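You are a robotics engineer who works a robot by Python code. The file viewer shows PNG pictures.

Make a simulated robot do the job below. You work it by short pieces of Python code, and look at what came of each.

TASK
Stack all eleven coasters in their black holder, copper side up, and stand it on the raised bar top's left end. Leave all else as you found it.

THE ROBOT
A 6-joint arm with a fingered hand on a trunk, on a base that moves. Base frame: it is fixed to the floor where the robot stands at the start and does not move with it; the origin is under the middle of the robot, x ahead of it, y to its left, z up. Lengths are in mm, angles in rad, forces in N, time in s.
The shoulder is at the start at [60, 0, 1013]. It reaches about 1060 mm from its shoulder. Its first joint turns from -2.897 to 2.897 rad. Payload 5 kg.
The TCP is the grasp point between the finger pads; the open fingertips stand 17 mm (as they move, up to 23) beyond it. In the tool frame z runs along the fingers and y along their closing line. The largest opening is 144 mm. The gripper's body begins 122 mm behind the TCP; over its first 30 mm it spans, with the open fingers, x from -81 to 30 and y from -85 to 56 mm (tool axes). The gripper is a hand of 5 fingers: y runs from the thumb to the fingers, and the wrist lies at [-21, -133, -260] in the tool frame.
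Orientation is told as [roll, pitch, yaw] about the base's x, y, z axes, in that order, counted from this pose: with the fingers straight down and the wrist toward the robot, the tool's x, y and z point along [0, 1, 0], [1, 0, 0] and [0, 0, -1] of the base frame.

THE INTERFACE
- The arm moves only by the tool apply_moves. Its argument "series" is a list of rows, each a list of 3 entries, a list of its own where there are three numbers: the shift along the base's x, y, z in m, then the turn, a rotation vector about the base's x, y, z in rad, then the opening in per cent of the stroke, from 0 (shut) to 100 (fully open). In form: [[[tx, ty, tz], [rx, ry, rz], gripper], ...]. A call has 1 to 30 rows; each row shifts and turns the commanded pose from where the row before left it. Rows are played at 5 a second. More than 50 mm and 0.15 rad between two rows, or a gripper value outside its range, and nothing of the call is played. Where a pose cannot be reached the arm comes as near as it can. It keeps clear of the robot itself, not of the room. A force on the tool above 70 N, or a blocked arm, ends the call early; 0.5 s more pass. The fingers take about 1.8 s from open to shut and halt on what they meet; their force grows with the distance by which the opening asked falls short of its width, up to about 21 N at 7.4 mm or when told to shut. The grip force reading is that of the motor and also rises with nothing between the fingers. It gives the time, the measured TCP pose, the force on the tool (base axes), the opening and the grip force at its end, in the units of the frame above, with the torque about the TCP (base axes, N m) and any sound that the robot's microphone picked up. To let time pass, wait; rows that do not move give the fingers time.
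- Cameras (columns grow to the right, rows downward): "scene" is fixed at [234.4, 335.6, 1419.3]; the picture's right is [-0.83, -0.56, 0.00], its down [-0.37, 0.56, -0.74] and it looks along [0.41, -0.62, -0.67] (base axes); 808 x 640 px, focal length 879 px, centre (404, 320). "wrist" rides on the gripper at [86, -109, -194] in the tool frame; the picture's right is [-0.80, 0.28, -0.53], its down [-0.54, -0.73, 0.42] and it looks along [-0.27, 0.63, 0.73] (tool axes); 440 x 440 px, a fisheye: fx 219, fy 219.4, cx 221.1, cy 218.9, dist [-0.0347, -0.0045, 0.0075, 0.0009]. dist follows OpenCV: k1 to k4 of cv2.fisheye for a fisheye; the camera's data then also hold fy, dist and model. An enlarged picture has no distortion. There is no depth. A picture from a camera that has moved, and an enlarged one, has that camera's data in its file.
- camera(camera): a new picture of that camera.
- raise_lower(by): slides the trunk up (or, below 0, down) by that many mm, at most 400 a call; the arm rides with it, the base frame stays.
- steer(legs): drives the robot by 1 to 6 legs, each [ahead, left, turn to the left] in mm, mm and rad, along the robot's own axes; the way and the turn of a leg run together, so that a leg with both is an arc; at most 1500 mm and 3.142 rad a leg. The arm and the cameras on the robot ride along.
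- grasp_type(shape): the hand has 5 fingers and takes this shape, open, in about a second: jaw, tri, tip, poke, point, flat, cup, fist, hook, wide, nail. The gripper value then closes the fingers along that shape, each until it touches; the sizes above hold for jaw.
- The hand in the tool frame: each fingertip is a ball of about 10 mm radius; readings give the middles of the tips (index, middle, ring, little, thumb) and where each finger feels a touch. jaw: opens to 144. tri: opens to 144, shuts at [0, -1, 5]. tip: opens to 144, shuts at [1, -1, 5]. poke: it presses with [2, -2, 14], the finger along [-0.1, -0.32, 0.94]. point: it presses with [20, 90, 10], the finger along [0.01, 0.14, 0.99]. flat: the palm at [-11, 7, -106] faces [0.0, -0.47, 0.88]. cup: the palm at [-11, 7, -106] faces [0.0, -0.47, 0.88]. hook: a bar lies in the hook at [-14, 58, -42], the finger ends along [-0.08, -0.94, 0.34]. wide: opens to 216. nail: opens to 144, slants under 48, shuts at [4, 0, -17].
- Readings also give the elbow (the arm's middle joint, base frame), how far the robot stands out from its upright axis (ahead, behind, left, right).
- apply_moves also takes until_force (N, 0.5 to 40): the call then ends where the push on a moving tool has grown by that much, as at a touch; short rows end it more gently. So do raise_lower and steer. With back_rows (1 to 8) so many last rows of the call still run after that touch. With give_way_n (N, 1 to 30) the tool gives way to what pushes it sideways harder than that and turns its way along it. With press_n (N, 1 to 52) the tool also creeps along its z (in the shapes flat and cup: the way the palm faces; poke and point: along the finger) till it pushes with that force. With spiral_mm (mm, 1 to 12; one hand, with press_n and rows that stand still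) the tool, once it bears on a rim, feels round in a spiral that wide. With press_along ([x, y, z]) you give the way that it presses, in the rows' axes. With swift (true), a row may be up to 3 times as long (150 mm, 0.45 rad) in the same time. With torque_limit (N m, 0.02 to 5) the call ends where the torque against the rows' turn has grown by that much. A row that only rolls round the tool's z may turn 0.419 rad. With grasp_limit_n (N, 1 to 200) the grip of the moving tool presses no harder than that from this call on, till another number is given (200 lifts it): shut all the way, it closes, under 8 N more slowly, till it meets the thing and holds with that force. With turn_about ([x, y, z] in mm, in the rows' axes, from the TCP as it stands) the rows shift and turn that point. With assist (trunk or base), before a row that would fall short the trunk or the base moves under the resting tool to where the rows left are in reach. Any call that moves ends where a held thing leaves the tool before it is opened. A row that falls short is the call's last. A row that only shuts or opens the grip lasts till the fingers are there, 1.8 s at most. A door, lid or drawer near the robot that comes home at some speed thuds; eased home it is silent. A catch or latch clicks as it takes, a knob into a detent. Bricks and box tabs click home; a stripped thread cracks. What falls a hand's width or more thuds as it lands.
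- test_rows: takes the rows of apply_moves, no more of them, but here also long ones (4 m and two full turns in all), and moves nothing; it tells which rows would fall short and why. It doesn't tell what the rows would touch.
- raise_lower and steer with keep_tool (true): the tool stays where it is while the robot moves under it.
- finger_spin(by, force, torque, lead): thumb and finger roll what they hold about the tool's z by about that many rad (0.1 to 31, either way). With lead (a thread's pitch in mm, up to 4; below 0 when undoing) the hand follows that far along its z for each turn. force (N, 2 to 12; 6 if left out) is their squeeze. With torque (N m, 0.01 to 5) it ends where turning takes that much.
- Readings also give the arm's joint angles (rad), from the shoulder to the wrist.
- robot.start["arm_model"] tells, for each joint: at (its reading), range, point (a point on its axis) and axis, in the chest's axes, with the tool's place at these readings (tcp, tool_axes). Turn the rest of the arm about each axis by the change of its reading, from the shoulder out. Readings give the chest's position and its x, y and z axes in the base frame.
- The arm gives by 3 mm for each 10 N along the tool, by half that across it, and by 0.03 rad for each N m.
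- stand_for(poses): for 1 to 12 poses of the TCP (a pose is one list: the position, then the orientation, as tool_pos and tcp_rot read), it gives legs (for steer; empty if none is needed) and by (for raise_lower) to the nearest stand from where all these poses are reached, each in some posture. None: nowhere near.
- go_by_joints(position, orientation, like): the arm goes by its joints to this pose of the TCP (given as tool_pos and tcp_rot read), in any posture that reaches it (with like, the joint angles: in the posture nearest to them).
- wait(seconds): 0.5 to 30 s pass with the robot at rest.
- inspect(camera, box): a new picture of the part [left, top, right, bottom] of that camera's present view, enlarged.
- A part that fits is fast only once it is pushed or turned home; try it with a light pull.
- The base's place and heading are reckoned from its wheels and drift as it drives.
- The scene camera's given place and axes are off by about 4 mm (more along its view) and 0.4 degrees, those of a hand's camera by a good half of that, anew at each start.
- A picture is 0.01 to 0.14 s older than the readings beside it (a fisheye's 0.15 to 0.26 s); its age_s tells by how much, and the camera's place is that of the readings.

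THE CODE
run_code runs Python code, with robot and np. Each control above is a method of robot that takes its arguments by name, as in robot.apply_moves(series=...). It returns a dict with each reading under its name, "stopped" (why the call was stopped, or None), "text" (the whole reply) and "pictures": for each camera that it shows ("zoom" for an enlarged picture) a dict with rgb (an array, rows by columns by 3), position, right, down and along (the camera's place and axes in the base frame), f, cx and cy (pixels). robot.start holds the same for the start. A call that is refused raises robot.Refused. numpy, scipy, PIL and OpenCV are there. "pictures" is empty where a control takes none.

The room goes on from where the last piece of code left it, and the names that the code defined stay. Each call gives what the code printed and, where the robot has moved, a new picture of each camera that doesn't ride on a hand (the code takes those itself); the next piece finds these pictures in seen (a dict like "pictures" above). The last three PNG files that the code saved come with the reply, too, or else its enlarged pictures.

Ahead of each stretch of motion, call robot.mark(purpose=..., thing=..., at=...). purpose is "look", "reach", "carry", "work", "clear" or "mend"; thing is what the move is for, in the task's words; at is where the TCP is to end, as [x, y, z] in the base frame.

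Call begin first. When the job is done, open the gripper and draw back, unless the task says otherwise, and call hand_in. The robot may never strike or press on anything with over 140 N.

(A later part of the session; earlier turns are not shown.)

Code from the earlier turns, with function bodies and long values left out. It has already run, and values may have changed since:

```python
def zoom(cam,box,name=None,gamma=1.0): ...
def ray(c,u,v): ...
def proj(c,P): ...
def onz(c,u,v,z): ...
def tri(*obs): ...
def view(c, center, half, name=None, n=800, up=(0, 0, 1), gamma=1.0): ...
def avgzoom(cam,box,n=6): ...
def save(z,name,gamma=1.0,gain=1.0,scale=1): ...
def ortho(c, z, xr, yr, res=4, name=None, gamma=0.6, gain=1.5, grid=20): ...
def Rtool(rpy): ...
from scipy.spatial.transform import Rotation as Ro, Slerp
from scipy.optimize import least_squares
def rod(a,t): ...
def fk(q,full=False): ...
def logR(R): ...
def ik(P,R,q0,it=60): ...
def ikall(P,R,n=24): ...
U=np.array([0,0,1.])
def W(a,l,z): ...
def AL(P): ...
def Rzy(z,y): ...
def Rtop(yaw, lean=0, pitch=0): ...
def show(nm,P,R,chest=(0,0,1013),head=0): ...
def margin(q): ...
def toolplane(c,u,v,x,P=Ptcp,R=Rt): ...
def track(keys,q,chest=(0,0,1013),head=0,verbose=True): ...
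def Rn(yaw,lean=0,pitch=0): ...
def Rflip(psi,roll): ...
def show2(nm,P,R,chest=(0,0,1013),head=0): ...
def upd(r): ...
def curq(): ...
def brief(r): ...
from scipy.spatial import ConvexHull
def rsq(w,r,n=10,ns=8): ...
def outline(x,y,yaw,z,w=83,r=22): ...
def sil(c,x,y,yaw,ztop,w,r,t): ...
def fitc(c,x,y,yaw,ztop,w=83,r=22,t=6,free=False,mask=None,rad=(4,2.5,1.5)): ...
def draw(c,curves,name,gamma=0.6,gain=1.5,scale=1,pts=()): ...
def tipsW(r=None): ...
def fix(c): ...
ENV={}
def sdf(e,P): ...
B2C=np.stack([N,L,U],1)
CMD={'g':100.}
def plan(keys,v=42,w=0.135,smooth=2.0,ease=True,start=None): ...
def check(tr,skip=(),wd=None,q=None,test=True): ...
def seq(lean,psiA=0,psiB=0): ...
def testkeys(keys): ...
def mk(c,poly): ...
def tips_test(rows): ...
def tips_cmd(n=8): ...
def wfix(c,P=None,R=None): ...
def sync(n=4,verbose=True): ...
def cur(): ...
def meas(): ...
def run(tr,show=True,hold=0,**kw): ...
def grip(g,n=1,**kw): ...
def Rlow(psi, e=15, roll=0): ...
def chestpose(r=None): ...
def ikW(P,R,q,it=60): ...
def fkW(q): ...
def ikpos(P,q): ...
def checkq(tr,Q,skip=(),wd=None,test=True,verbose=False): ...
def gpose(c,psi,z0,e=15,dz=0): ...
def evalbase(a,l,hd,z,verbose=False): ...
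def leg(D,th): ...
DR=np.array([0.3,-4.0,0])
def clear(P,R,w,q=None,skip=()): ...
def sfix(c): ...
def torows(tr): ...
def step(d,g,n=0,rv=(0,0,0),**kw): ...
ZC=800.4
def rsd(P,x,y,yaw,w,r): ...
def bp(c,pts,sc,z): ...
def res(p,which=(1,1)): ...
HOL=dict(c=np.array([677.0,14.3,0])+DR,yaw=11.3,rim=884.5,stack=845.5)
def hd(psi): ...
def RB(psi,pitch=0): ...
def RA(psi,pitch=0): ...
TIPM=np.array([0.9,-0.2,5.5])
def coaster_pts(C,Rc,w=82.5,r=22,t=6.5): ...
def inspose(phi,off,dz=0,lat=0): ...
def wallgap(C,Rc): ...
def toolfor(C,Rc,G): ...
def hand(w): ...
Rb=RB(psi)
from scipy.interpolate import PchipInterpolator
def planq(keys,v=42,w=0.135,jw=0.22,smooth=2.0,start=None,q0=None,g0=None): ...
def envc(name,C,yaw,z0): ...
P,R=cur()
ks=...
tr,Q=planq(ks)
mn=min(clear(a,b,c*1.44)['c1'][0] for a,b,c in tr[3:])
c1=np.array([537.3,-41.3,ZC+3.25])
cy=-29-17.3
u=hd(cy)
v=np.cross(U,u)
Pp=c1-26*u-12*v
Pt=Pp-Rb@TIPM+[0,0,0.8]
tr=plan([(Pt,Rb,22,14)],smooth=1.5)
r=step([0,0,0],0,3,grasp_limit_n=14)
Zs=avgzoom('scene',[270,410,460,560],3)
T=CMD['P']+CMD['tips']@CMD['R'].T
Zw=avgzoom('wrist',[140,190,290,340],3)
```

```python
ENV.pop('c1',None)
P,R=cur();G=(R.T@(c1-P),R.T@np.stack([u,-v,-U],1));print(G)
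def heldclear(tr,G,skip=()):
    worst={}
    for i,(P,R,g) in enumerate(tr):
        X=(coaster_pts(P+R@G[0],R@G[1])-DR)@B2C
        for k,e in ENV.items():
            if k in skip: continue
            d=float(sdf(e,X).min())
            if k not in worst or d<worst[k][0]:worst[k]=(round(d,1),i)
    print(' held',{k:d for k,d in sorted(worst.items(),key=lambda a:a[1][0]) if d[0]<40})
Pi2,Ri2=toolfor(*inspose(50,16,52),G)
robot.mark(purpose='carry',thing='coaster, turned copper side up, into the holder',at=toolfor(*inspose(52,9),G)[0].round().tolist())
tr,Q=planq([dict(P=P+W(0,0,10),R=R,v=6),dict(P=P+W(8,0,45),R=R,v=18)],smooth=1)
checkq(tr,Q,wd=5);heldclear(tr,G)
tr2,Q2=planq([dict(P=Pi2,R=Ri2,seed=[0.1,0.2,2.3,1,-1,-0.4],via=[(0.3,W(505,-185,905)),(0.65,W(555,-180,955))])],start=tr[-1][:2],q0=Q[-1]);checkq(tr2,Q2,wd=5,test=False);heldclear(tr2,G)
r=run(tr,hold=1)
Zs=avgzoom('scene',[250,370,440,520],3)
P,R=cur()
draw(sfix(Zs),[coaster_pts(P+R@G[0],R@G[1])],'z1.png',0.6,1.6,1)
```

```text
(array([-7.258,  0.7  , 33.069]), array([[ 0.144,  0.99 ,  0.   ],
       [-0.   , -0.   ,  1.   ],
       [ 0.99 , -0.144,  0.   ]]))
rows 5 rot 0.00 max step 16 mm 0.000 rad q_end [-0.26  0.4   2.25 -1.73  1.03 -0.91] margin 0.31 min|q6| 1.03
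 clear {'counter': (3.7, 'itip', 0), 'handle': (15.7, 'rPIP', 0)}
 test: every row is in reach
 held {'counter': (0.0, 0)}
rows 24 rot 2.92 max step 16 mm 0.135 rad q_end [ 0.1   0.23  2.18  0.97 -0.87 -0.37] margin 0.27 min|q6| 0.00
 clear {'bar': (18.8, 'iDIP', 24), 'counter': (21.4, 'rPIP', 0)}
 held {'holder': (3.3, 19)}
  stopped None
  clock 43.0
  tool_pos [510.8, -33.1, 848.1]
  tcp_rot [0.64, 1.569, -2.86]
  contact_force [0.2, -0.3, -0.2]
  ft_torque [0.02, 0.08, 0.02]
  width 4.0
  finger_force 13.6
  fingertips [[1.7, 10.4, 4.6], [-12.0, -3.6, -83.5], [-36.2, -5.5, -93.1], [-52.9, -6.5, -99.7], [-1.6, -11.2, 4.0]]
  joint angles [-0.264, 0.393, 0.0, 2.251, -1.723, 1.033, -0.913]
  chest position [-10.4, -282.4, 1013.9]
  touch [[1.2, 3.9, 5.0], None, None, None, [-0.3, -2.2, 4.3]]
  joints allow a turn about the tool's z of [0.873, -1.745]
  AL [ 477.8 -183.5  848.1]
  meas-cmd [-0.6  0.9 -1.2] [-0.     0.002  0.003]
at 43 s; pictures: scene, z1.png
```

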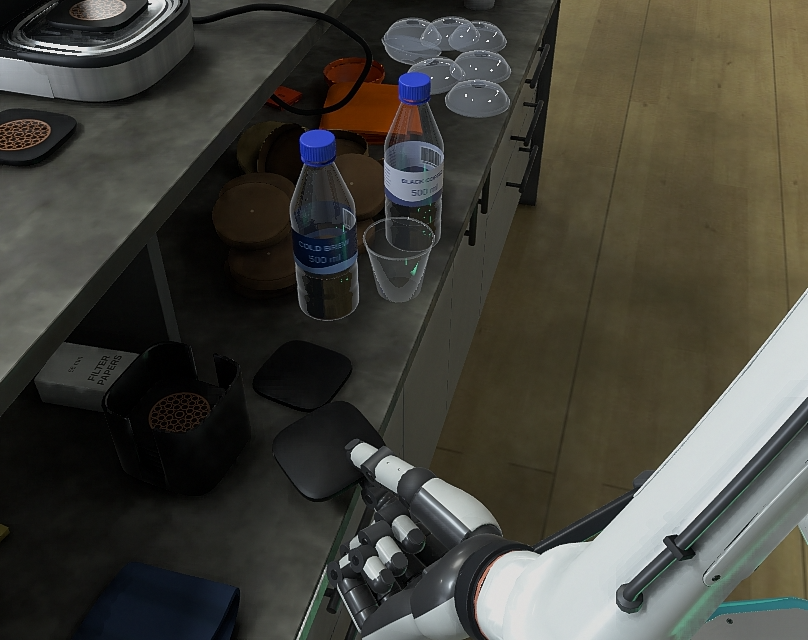

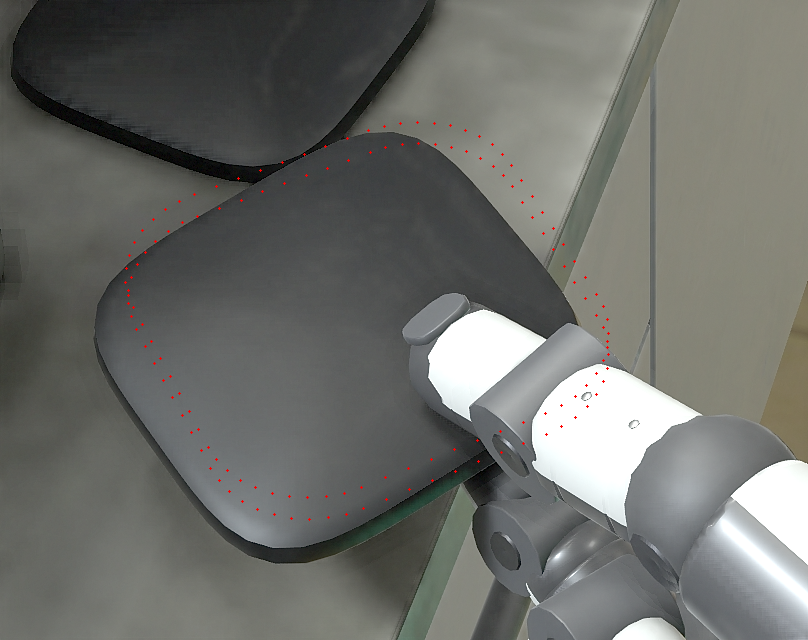

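```python
CW,CR,CT=82.3,22.3,6.5
def sil3(c,C,Rc,w=None,r=None,t=None):
    p,n=rsq(w or CW,r or CR);t=t or CT
    o=Rc.T@(c['position']-C);sg=np.sign(o[2])
    front=np.einsum('ij,ij->i',o[:2]-p,n)>0
    z=np.where(front,-sg,sg)*(t/2-0.5)
    return np.c_[p,z]@Rc.T+C,np.c_[n,np.zeros(len(p))]@Rc.T
def fit6(obs,C,Rc,pin=None,prior=0.02):
    # obs: list of (cam, picked silhouette pixels)
    def dist(c,uv,C,Rc):
        X=coaster_pts(C,Rc,CW,CR,CT-1);q=proj(c,X);h=ConvexHull(q);eq=h.equations
        return (uv@eq[:,:2].T+eq[:,2]).max(1)*np.dot(C-c['position'],c['along'])/c['f']
    def res(p):
        R2=Rc@Ro.from_rotvec(p[3:]).as_matrix();C2=C+p[:3]
        o=[dist(c,np.array(uv,float),C2,R2) for c,uv in obs]
        if pin is not None:o.append([(pin-C2)@R2[:,2]*1.0])
        o.append(p[3:]*prior*40)
        return np.concatenate(o)
    s=least_squares(res,np.zeros(6),loss='soft_l1',f_scale=0.4,x_scale=[1,1,1,.02,.02,.02])
    return C+s.x[:3],Rc@Ro.from_rotvec(s.x[3:]).as_matrix(),s
Zw=avgzoom('wrist',[140,190,290,340],3)
draw(wfix(Zw),[coaster_pts(P+R@G[0],R@G[1])],'z2.png',0.55,1.6,2)
sp=[(390,132),(430,143),(470,178),(530,254),(572,315),(340,139),(290,161),(220,200),(140,256),(105,292),(95,338),(110,385),(160,455),(215,526),(255,555),(300,562),(350,548),(420,512),(480,478)]
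pin=P+R@np.array([0.5,0.9,4.6])
C2,R2,s=fit6([(sfix(Zs),sp)],P+R@G[0],R@G[1],pin);print(s.x[:3],np.degrees(s.x[3:]),np.abs(s.fun).mean())
draw(wfix(Zw),[coaster_pts(C2,R2)],'z3.png',0.55,1.6,2)
```

```text
[ 0.635  7.948 -0.888] [-5.67   2.613 -7.004] 0.3361904990551681
at 43 s; pictures: z2.png, z3.png
```

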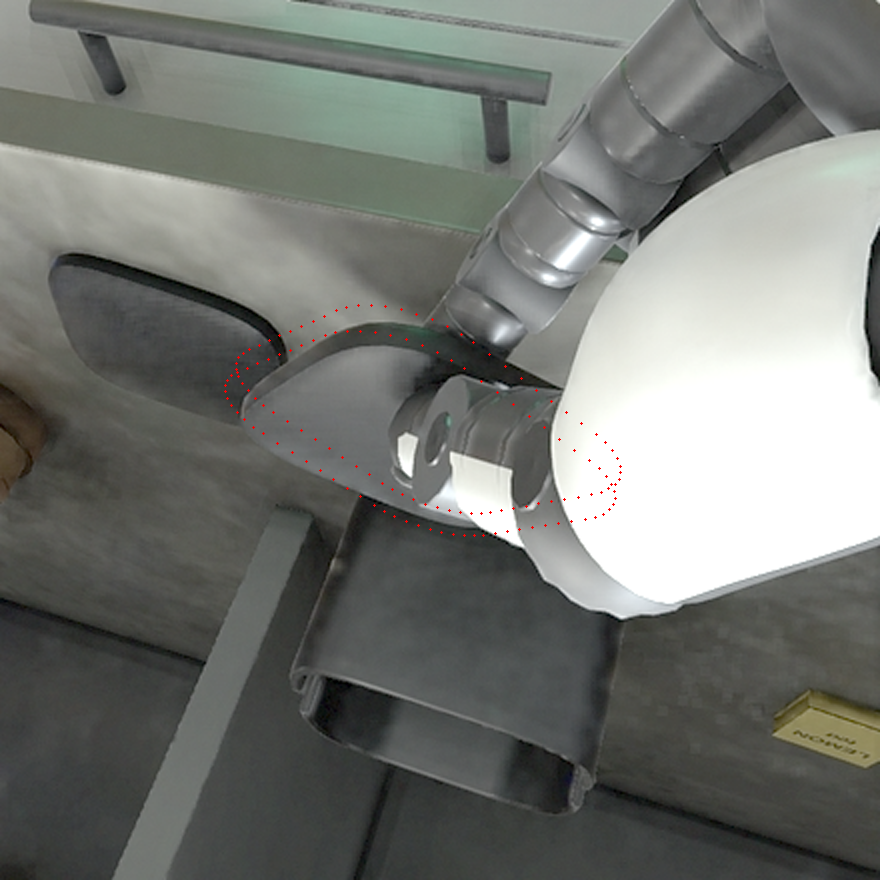

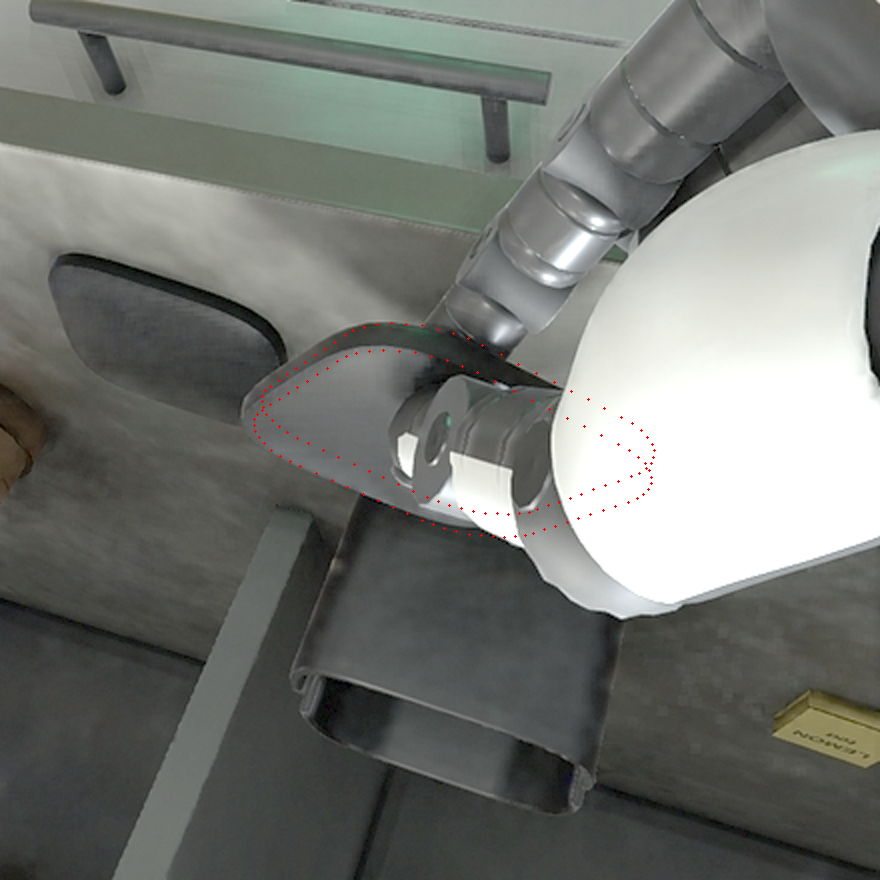

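```python
Zs0,Zw0=Zs,Zw
r=upd(robot.wait(seconds=1.0));brief(r)
Zs=avgzoom('scene',[250,370,440,520],3);Zw=avgzoom('wrist',[140,190,290,340],3)
draw(sfix(Zs),[coaster_pts(C2,R2)],'z1.png',0.6,1.6,1)
draw(wfix(Zw),[coaster_pts(C2,R2)],'z3.png',0.55,1.6,2)
```

```text
stopped None
  clock 44.0
  tool_pos [510.7, -33.1, 848.0]
  tcp_rot [0.981, 1.569, -2.518]
  contact_force [0.1, -0.4, -0.7]
  ft_torque [-0.04, 0.0, 0.0]
  width 4.0
  finger_force 13.8
  fingertips [[1.7, 10.4, 4.6], [-12.0, -3.6, -83.5], [-36.2, -5.5, -93.1], [-52.9, -6.5, -99.7], [-1.6, -11.2, 4.0]]
  joint angles [-0.264, 0.393, 0.0, 2.251, -1.723, 1.035, -0.913]
  chest position [-10.4, -282.4, 1013.9]
  mean force [0.11, 0.23, -0.21]
  touch [[1.6, 4.5, 5.2], None, None, None, [0.1, -1.9, 3.6]]
  AL [ 477.8 -183.5  848. ]
at 44 s; pictures: scene, z1.png, z3.png
```

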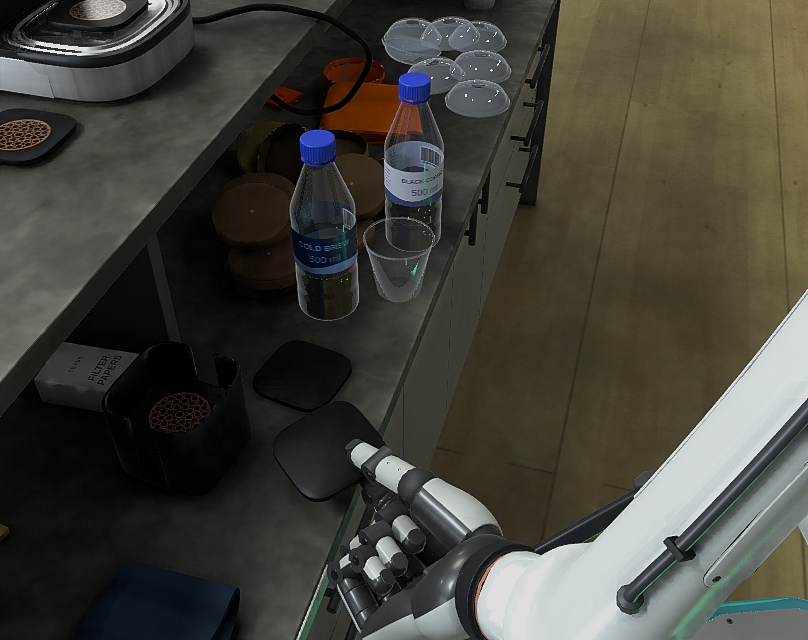

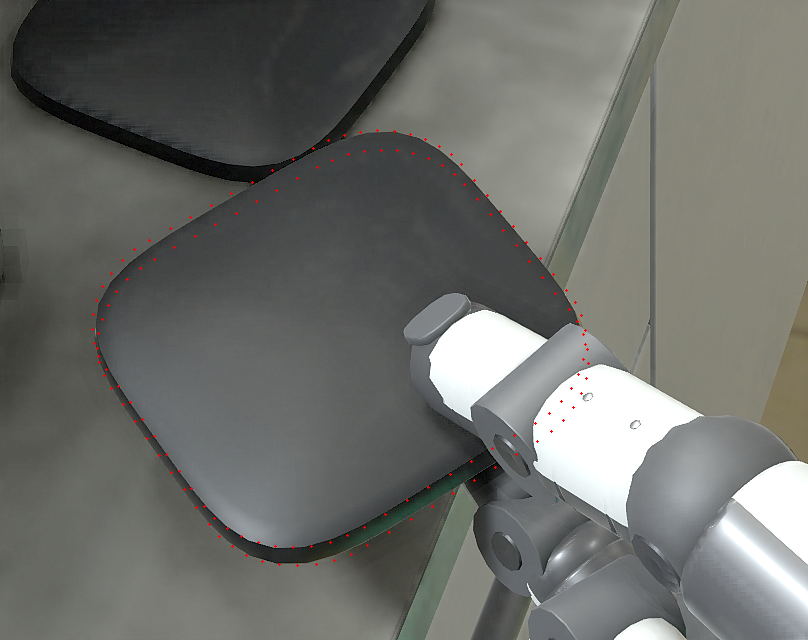

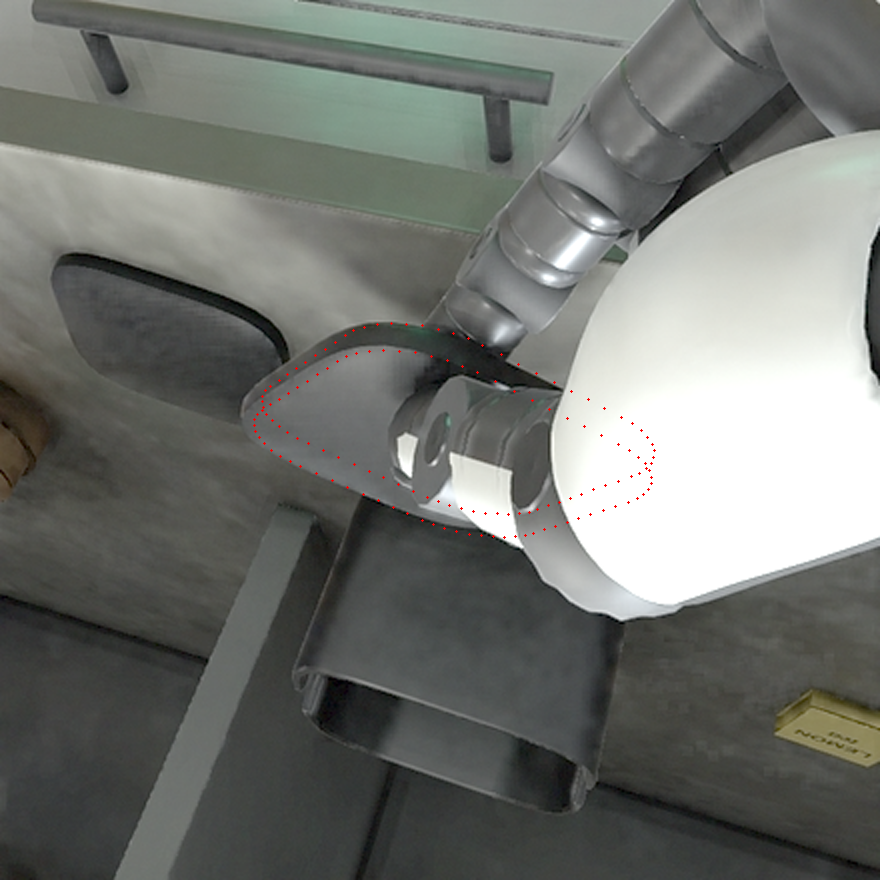

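```python
wp=[(243,410),(255,393),(300,357),(350,328),(390,322),(430,325),(500,360),(550,386),(250,432),(290,462),(360,496),(420,517),(465,527)]
wp=(np.array(wp)+0.5)/2-0.5
C3,R3,s=fit6([(sfix(Zs),sp),(wfix(Zw),wp)],C2,R2,pin);print(s.x[:3],np.degrees(s.x[3:]),np.abs(s.fun).mean())
P,R=cur();G=(R.T@(C3-P),R.T@R3);print(G,'pinch in coaster',R3.T@(pin-C3))
Pi2,Ri2=toolfor(*inspose(47,22,52),G)
tr,Q=planq([dict(P=Pi2,R=Ri2,seed=[0.1,0.2,2.3,1,-1,-0.4],via=[(0.3,W(505,-185,915)),(0.65,W(552,-180,972))])]);checkq(tr,Q,wd=5);heldclear(tr,G)
print(AL(Pi2),Ri2[:,2]@B2C,Ri2[:,1]@B2C)
```

```text
[ 0.377 -0.722 -0.582] [0.075 0.387 0.02 ] 0.6371725435065828
(array([-14.374,   2.17 ,  31.462]), array([[ 0.02 ,  0.995,  0.101],
       [-0.046, -0.1  ,  0.994],
       [ 0.999, -0.025,  0.044]])) pinch in coaster [-26.469  15.585  -0.938]
rows 25 rot 3.06 max step 17 mm 0.135 rad q_end [ 0.12  0.25  2.27  0.85 -1.04  0.01] margin 0.21 min|q6| 0.02
 clear {'counter': (21.4, 'rPIP', 0), 'bar': (30.7, 'iDIP', 25)}
 test: every row is in reach
 held {'holder': (12.5, 25), 'counter': (38.3, 0)}
[ 625.1 -173.6  951.2] [ 0.707 -0.099 -0.701] [ 0.681 -0.172  0.712]
at 44 s; pictures: scene
```

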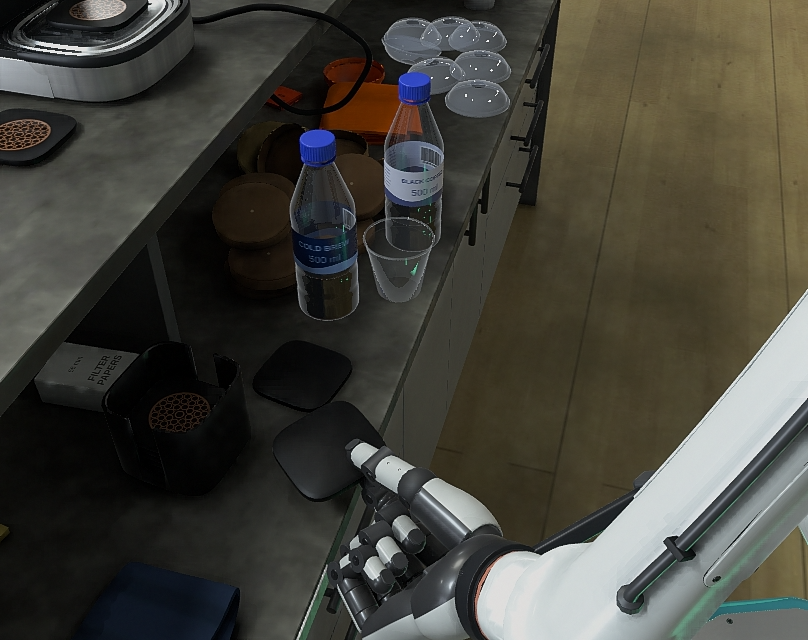

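```python
r=run(tr,hold=2)
P,R=cur()
Zs=avgzoom('scene',[70,270,310,460],4);Zw=avgzoom('wrist',[130,180,290,340],4)
def holcurves():
    c=HOL['c'];return [outline(c[0],c[1],HOL['yaw'],HOL['rim'],88.1,20.4)[0],outline(c[0],c[1],HOL['yaw'],HOL['rim'],94.3,23.5)[0]]
draw(sfix(Zs),[coaster_pts(P+R@G[0],R@G[1])]+holcurves(),'z1.png',0.55,2.2,1.3)
draw(wfix(Zw),[coaster_pts(P+R@G[0],R@G[1])]+holcurves(),'z2.png',0.55,2.5,2.3)
```

```text
stopped None
  clock 49.6
  tool_pos [646.7, 19.3, 951.6]
  tcp_rot [0.072, -0.793, 0.057]
  contact_force [-0.7, -0.2, -0.1]
  ft_torque [0.0, 0.03, 0.0]
  width 4.1
  finger_force 14.2
  fingertips [[1.7, 10.4, 4.6], [-12.0, -3.6, -83.5], [-36.2, -5.5, -93.1], [-52.9, -6.5, -99.7], [0.8, -11.9, 4.3]]
  joint angles [0.113, 0.239, 0.0, 2.274, 0.86, -1.038, 0.0]
  chest position [-10.1, -282.8, 1013.9]
  mean force [0.27, -0.06, -0.24]
  touch [[2.1, 4.1, 4.7], None, None, None, [1.4, -2.4, 4.5]]
  joints allow a turn about the tool's z of [2.094, -3.142]
  AL [ 623.2 -173.9  951.6]
  meas-cmd [-1.7 -0.8  0.4] [-0.004 -0.001 -0.001]
at 50 s; pictures: scene, z1.png, z2.png
```

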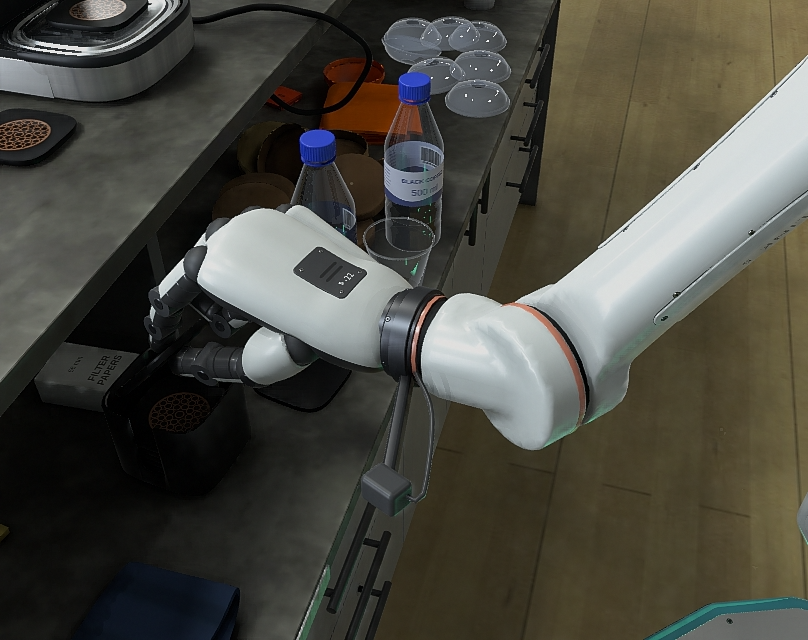

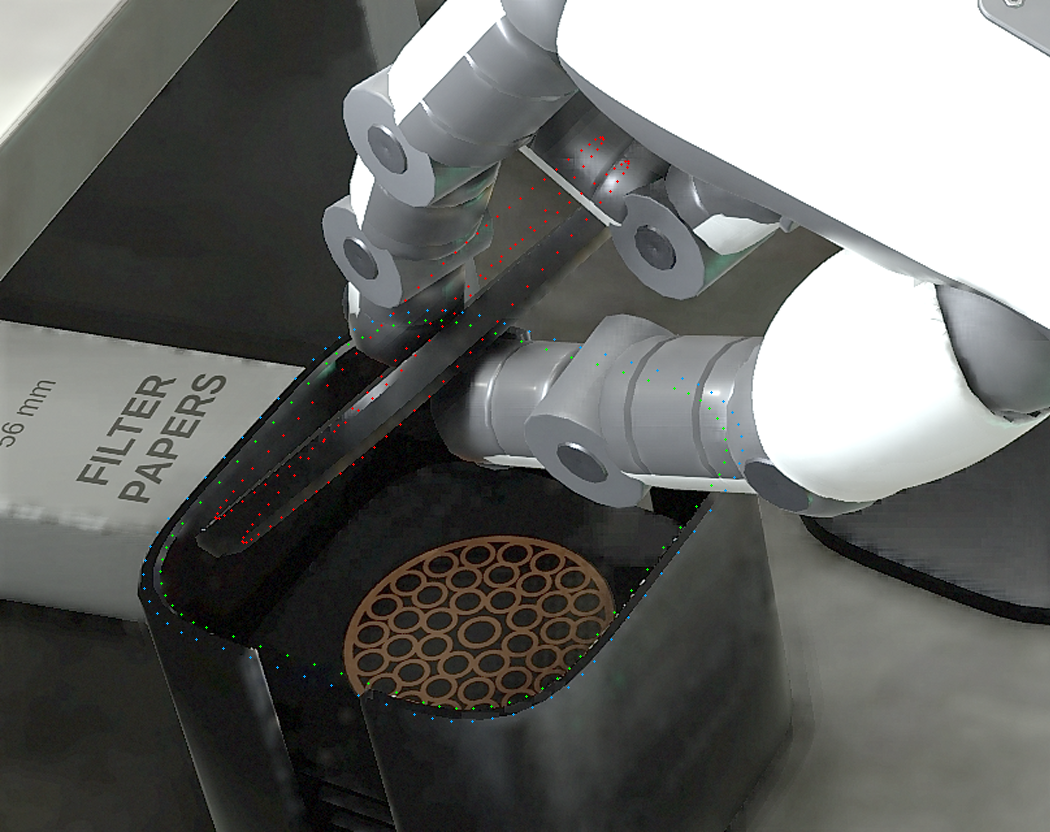

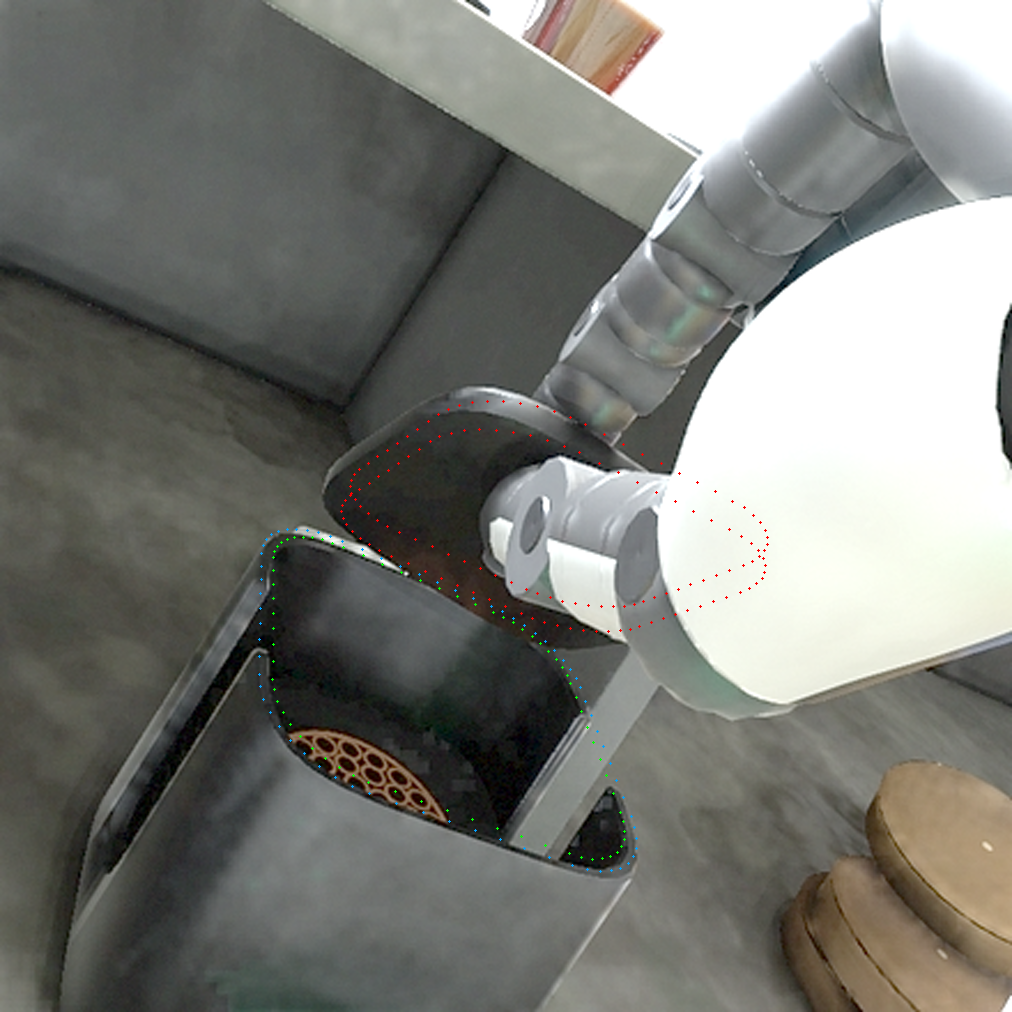

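```python
def px(pts,sc): return (np.array(pts,float)+0.5)/sc-0.5
sp=px([(197,540),(205,550),(225,557),(245,548),(290,513),(350,470),(430,405),(520,318),(570,268),(608,236),(570,222),(520,262),(470,302),(395,368),(330,420),(270,470),(215,520)],1.3)
wp=px([(323,490),(330,470),(370,436),(430,402),(470,387),(510,393),(545,403),(620,445),(650,466),(332,517),(365,545),(410,573),(470,608),(540,643),(580,648),(620,643)],2.3)
sync(2)
P,R=cur();pin=P+R@np.array([1.5,0.9,4.6])
C3,R3,s=fit6([(sfix(Zs),sp),(wfix(Zw),wp)],P+R@G[0],R@G[1],pin,prior=0.005);print(s.x[:3],np.degrees(s.x[3:]),np.abs(s.fun).mean(),s.fun.round(1))
C4,R4,s=fit6([(wfix(Zw),wp)],C3,R3,pin,prior=0.005);print('wrist only',s.x[:3],np.degrees(s.x[3:]),np.abs(s.fun).mean())
draw(sfix(Zs),[coaster_pts(C3,R3)]+holcurves(),'z1.png',0.5,2.8,1.3)
draw(wfix(Zw),[coaster_pts(C3,R3)]+holcurves(),'z2.png',0.55,2.5,2.3)
print('pinch in coaster',R3.T@(pin-C3))
```

```text
sync: cmd [648.6  20.2 951.4] was off by [0.1 0.  0.2] reading [646.7, 19.3, 951.6] tips [[1.9, 11.1, 4.8], [0.8, -10.9, 3.8]]
[-5.709  4.901 -0.854] [5.836 0.445 4.221] 0.4084070804184239 [ 1.4  1.6 -0.1  0.1  0.2  0.8  1.   0.2 -0.4 -0.  -0.2 -0.2 -0.  -0.2
  0.6  1.1  1.  -0.3 -0.2 -0.1 -0.3  0.4 -0.2 -0.1  0.7  0.8  0.1  0.1
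  0.2 -0.2  0.3  0.   0.1  1.8  0.   0.   0. ]
wrist only [ 2.196 -0.58  -0.592] [0.006 0.905 0.04 ] 0.19165577929513203
pinch in coaster [-23.071  12.639   1.767]
at 50 s; pictures: scene, z1.png, z2.png
```

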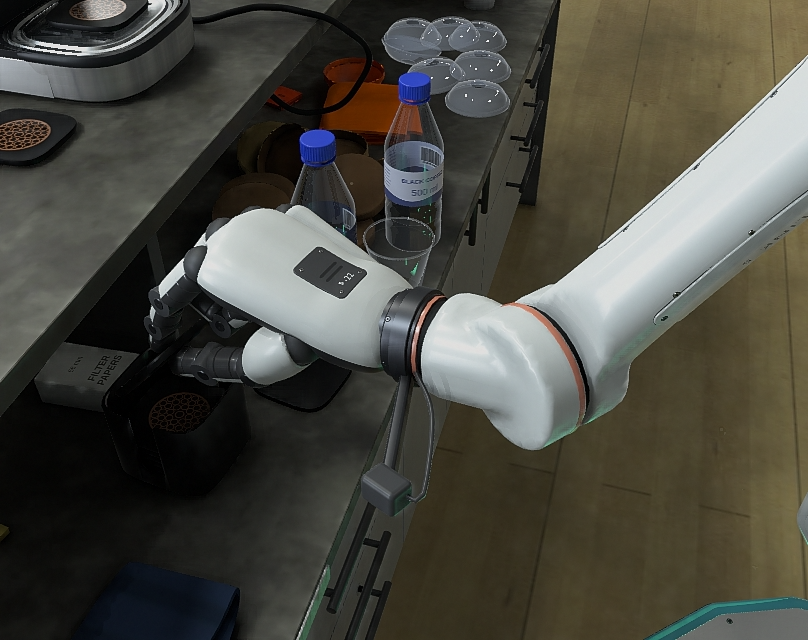

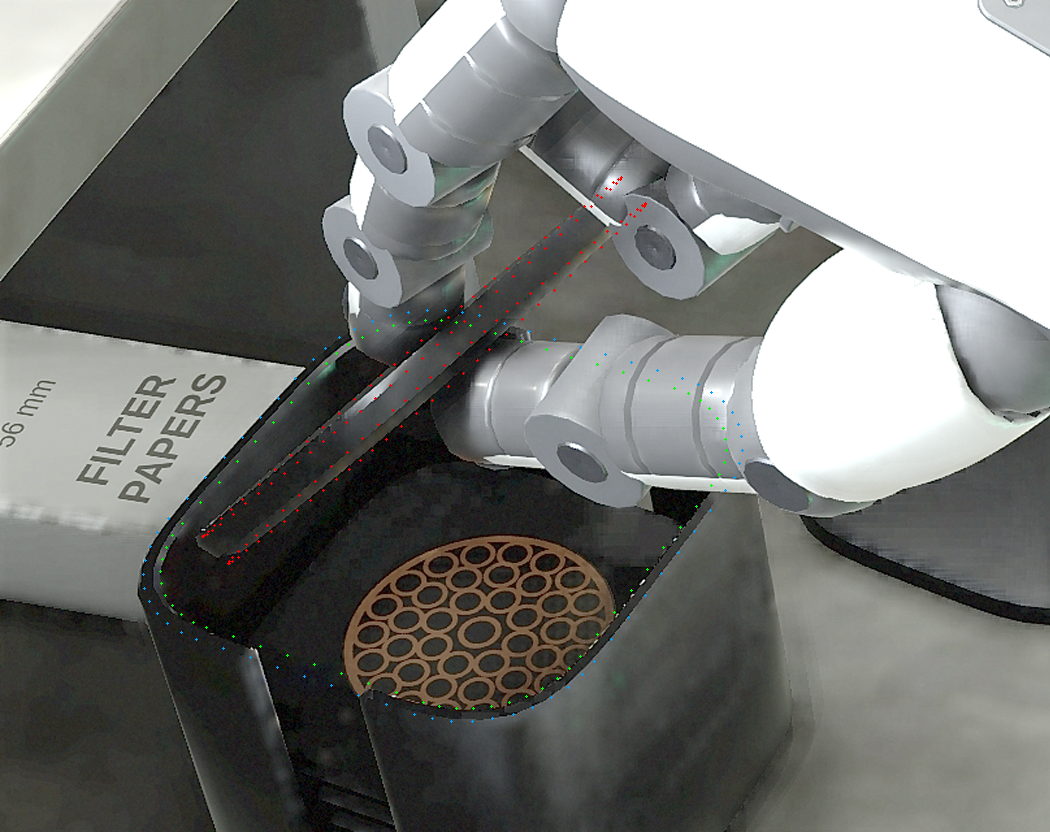

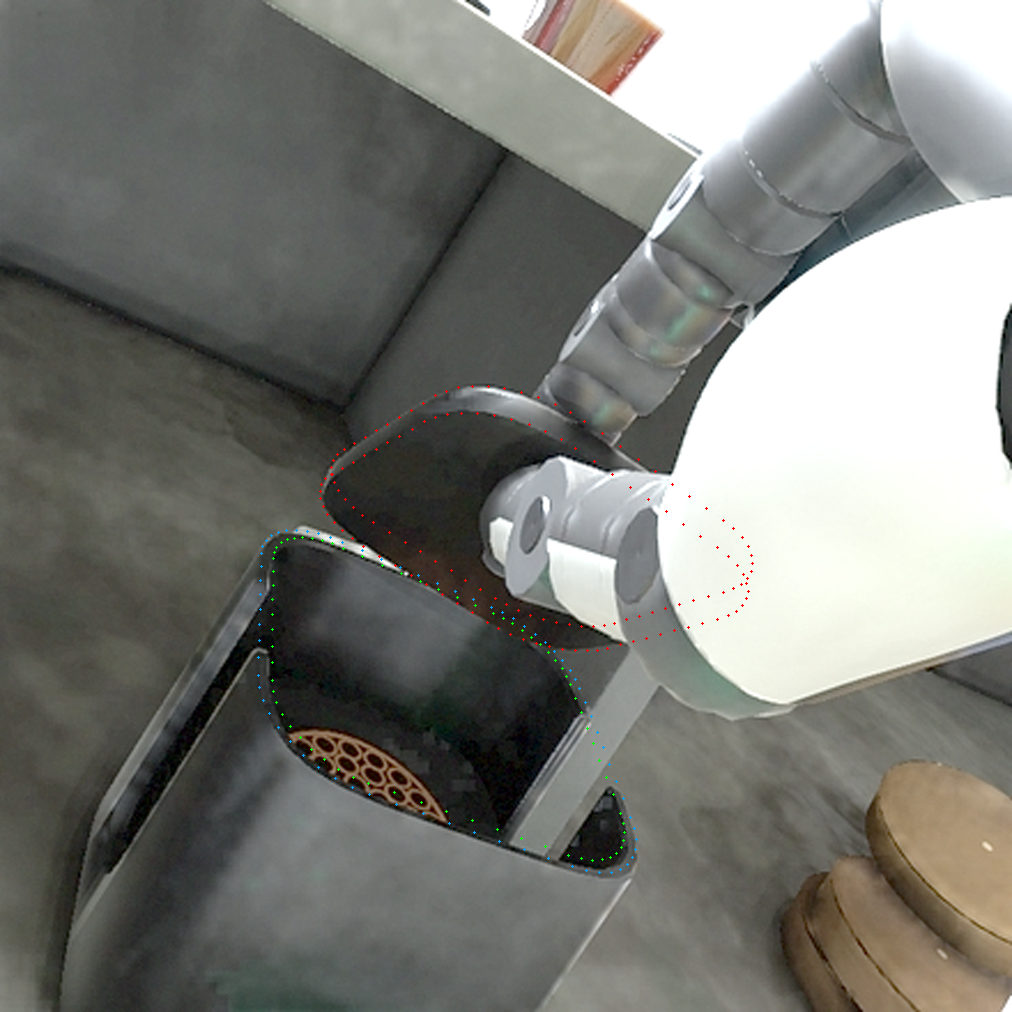

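```python
G=(R.T@(C3-P),R.T@R3)
Ps=P+W(-1.5,0,0)
for nm,(u_,v_,x) in dict(tIP=(585,463,15),tMCP=(778,485,20),iDIP=(360,257,12),iPIP=(387,148,16),mDIP=(655,247,-3)).items():
    print(nm,toolplane(sfix(Zs),u_/1.3,v_/1.3,x,Ps,R))
def wallsdf(X):
    d=np.abs(rsd(X,*HOL['c'][:2],HOL['yaw'],91.2,22))-1.6;q=np.c_[d,X[:,2]-HOL['rim']]
    return np.linalg.norm(np.maximum(q,0),axis=1)+np.minimum(q.max(1),0)
def fing(w):
    s_=np.clip((140-w)/136,0,1);it=np.array([1.5,w/2+9,5]);tt=np.array([0.5,-w/2-9,4])
    ch=[[(tt,11),(tt*[1,1,0]+[2,8-29*s_,-22+6*s_],13),(np.array([5,-58+4*s_,-64+5*s_]),17),(np.array([8,-48,-100]),24)],[(it,9.5),(it*[1,1,0]+[2,-6+20*s_,-13+2*s_],10.5),(np.array([5,64-27*s_,-44]),11.5),(np.array([12,47,-108]),14)]]
    out=[]
    for c in ch:
        o=[]
        for (a,ra),(b,rb) in zip(c[:-1],c[1:]):
            for s in np.linspace(0,1,6): o.append(np.r_[a+(b-a)*s,ra+(rb-ra)*s])
        out.append(np.array(o))
    return out
def fingclear(P,R,w):
    return [round(float((wallsdf(P+f[:,:3]@R.T)-f[:,3]).min()),1) for f in fing(w)]
for phi in (45,50,55,60,65,70):
    off=4+phi*0.08
    C,Rc=inspose(phi,off);Pi,Ri=toolfor(C,Rc,G)
    print(phi,off,'wall',round(wallgap(C,Rc),1),'fingers',fingclear(Pi,Ri,4),fingclear(Pi,Ri,14),AL(Pi),clear(Pi,Ri,4)['bar'])
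```

```text
tIP [ 15. -26. -25.]
tMCP [ 20. -44. -71.]
iDIP [ 12.  24. -10.]
iPIP [ 16.  36. -43.]
mDIP [ -3.  -4. -56.]
45 7.6 wall 2.6 fingers [-11.6, 26.3] [-13.9, 28.2] [ 641.4 -179.1  897. ] (36.9, 'mPIP')
50 8.0 wall 2.2 fingers [-5.6, 27.8] [-8.3, 29.7] [ 645.6 -179.5  900.8] (26.5, 'mPIP')
55 8.4 wall 1.8 fingers [1.8, 29.1] [-0.7, 29.2] [ 650.2 -180.   904.2] (17.1, 'mPIP')
60 8.8 wall 1.3 fingers [9.2, 27.6] [6.8, 26.6] [ 655.  -180.5  907.2] (6.8, 'iprox')
65 9.2 wall 0.7 fingers [16.6, 24.9] [14.2, 24.1] [ 660.1 -181.   909.6] (-5.7, 'iprox')
70 9.600000000000001 wall 0.1 fingers [23.8, 22.4] [21.6, 22.0] [ 665.3 -181.6  911.6] (-14.5, 'iprox')
at 50 s; pictures: none, as the robot has not moved
```

```python
print('tip check',toolplane(sfix(Zs),482/1.3,400/1.3,0.8,Ps,R))
def fing(w):
    s_=np.clip((140-w)/136,0,1);it=np.array([1.5,w/2+9,5]);tt=np.array([0.5,-w/2-9,4])
    ch=[[(tt,11),(tt*[1,1,0]+[2,8-24*s_,-23],13),(np.array([5,-58+13*s_,-65-4*s_]),17),(np.array([8,-48,-100]),24)],[(it,9.5),(it*[1,1,0]+[2,-6+19*s_,-13+2*s_],10.5),(np.array([5,64-28*s_,-44]),11.5),(np.array([12,47,-108]),14)]]
    out=[]
    for c in ch:
        o=[]
        for (a,ra),(b,rb) in zip(c[:-1],c[1:]):
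            for s in np.linspace(0,1,6): o.append(np.r_[a+(b-a)*s,ra+(rb-ra)*s])
        out.append(np.array(o))
    return out
for phi in (48,51,54):
    C,Rc=inspose(phi,8.5);Pi,Ri=toolfor(C,Rc,G);print(phi,round(wallgap(C,Rc),1),fingclear(Pi,Ri,4),fingclear(Pi,Ri,14),clear(Pi,Ri,4)['bar'])
ks=[dict(zip('PR',toolfor(*inspose(50,18,46,0.4),G)),v=12,w=0.06),dict(zip('PR',toolfor(*inspose(52,14,28,0.4),G)),v=9)]
tr,Q=planq(ks,smooth=1.5);checkq(tr,Q,wd=5,skip=['holder'])
print([round(wallgap(a+b@G[0],b@G[1]),1) for a,b,c in tr])
r=run(tr,hold=2)
P,R=cur()
Zs=avgzoom('scene',[70,270,310,460],4);Zw=avgzoom('wrist',[130,190,290,350],4)
draw(sfix(Zs),[coaster_pts(P+R@G[0],R@G[1])]+holcurves(),'z1.png',0.5,2.8,1.3)
draw(wfix(Zw),[coaster_pts(P+R@G[0],R@G[1])]+holcurves(),'z2.png',0.5,3,2.3)
```

```text
tip check [  1. -10.   8.]
48 2.5 [-1.4, 27.2] [-3.7, 29.1] (31.1, 'mPIP')
51 2.3 [3.1, 28.0] [0.5, 30.0] (24.8, 'mPIP')
54 1.9 [7.7, 28.8] [5.0, 29.9] (19.0, 'mPIP')
rows 6 rot 0.16 max step 8 mm 0.051 rad q_end [ 0.14  0.3   2.19  0.83 -0.92 -0.18] margin 0.30 min|q6| 0.92
 clear {'bar': (17.3, 'mPIP', 6)}
 test: every row is in reach
[99, 99, 99, 99, np.float64(16.5), np.float64(6.6), np.float64(4.8)]
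  stopped None
  clock 51.3
  tool_pos [666.0, 20.6, 930.2]
  tcp_rot [-0.098, -0.723, 0.203]
  contact_force [0.1, 0.1, -0.3]
  ft_torque [-0.02, 0.03, -0.03]
  width 4.1
  finger_force 14.8
  fingertips [[1.7, 10.4, 4.6], [-12.0, -3.6, -83.5], [-36.2, -5.5, -93.1], [-52.9, -6.5, -99.7], [0.8, -11.9, 4.3]]
  joint angles [0.133, 0.29, 0.0, 2.197, 0.836, -0.923, -0.185]
  chest position [-10.0, -282.7, 1013.9]
  mean force [-0.12, 0.49, -0.48]
  touch [[2.8, 3.6, 4.7], None, None, None, [0.7, -1.8, 4.0]]
  joints allow a turn about the tool's z of [2.094, -3.142]
  AL [ 642.  -178.4  930.2]
  meas-cmd [ 0.2  0.4 -0. ] [ 0.    -0.002 -0.002]
at 51 s; pictures: scene, z1.png, z2.png
```

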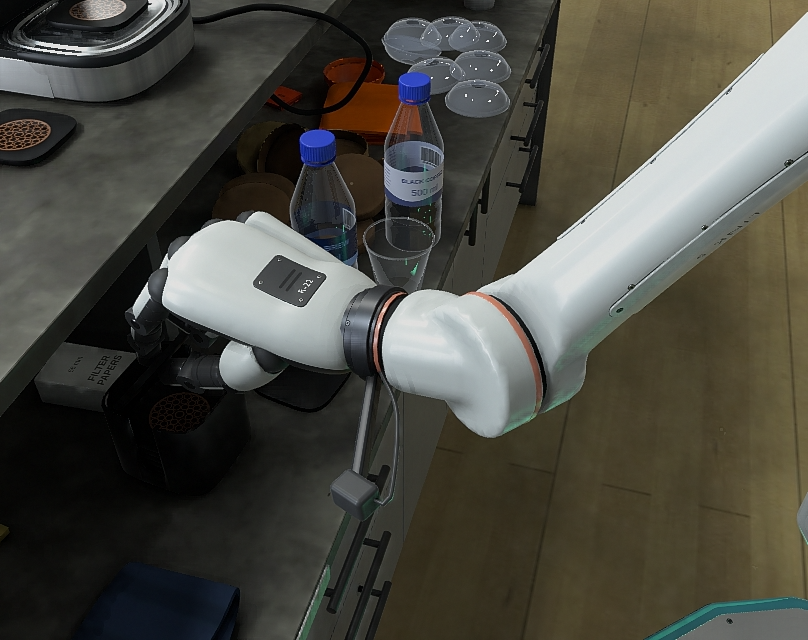

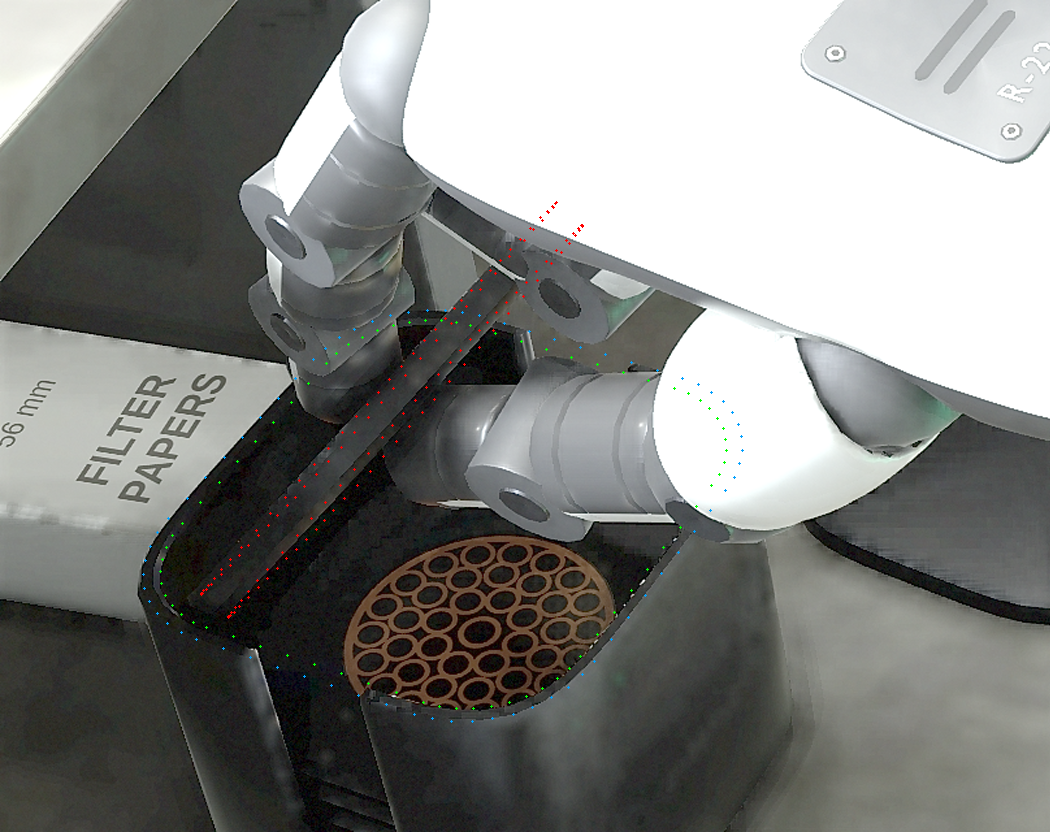

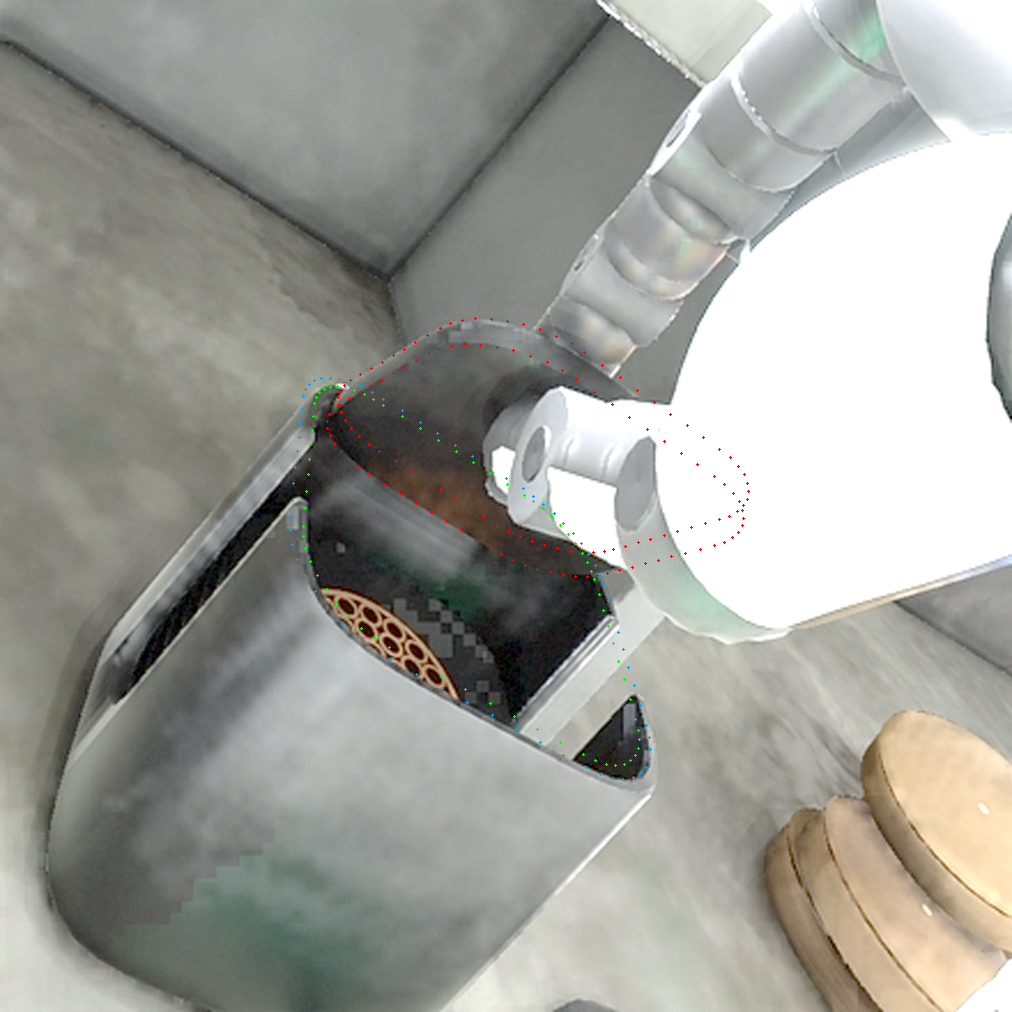

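```python
Cf,Rcf=inspose(52,9.5,0,-0.2)
ks=[dict(zip('PR',toolfor(*inspose(52,11,14,-0.2),G)),v=6),dict(zip('PR',toolfor(Cf,Rcf,G)),v=5)]
tr,Q=planq(ks,smooth=1)
r=run(tr,until_force=3,hold=1)
P,R=cur()
Zs=avgzoom('scene',[70,270,310,460],3);Zw=avgzoom('wrist',[130,190,290,350],3)
draw(sfix(Zs),[coaster_pts(P+R@G[0],R@G[1])]+holcurves(),'z1.png',0.5,2.8,1.3)
draw(wfix(Zw),[coaster_pts(P+R@G[0],R@G[1])]+holcurves(),'z2.png',0.5,3,2.3)
```

```text
stopped None
  clock 53.1
  tool_pos [670.8, 19.3, 903.1]
  tcp_rot [-0.097, -0.723, 0.205]
  contact_force [-1.3, 1.3, 1.8]
  ft_torque [0.04, -0.05, 0.03]
  width 3.4
  finger_force 14.0
  fingertips [[1.7, 10.4, 4.6], [-12.0, -3.6, -83.5], [-36.2, -5.5, -93.1], [-52.9, -6.5, -99.7], [-0.2, -11.2, 4.3]]
  joint angles [0.14, 0.363, 0.0, 2.19, 0.813, -0.986, -0.112]
  chest position [-10.1, -282.7, 1013.9]
  touch [[2.4, 3.8, 5.0], None, None, None, [0.9, -3.3, 3.9]]
  joints allow a turn about the tool's z of [2.094, -3.142]
  AL [ 646.2 -181.1  903.1]
  meas-cmd [ 0.5 -1.2  0.9] [ 0.001 -0.002  0.001]
at 53 s; pictures: scene, z1.png, z2.png
```

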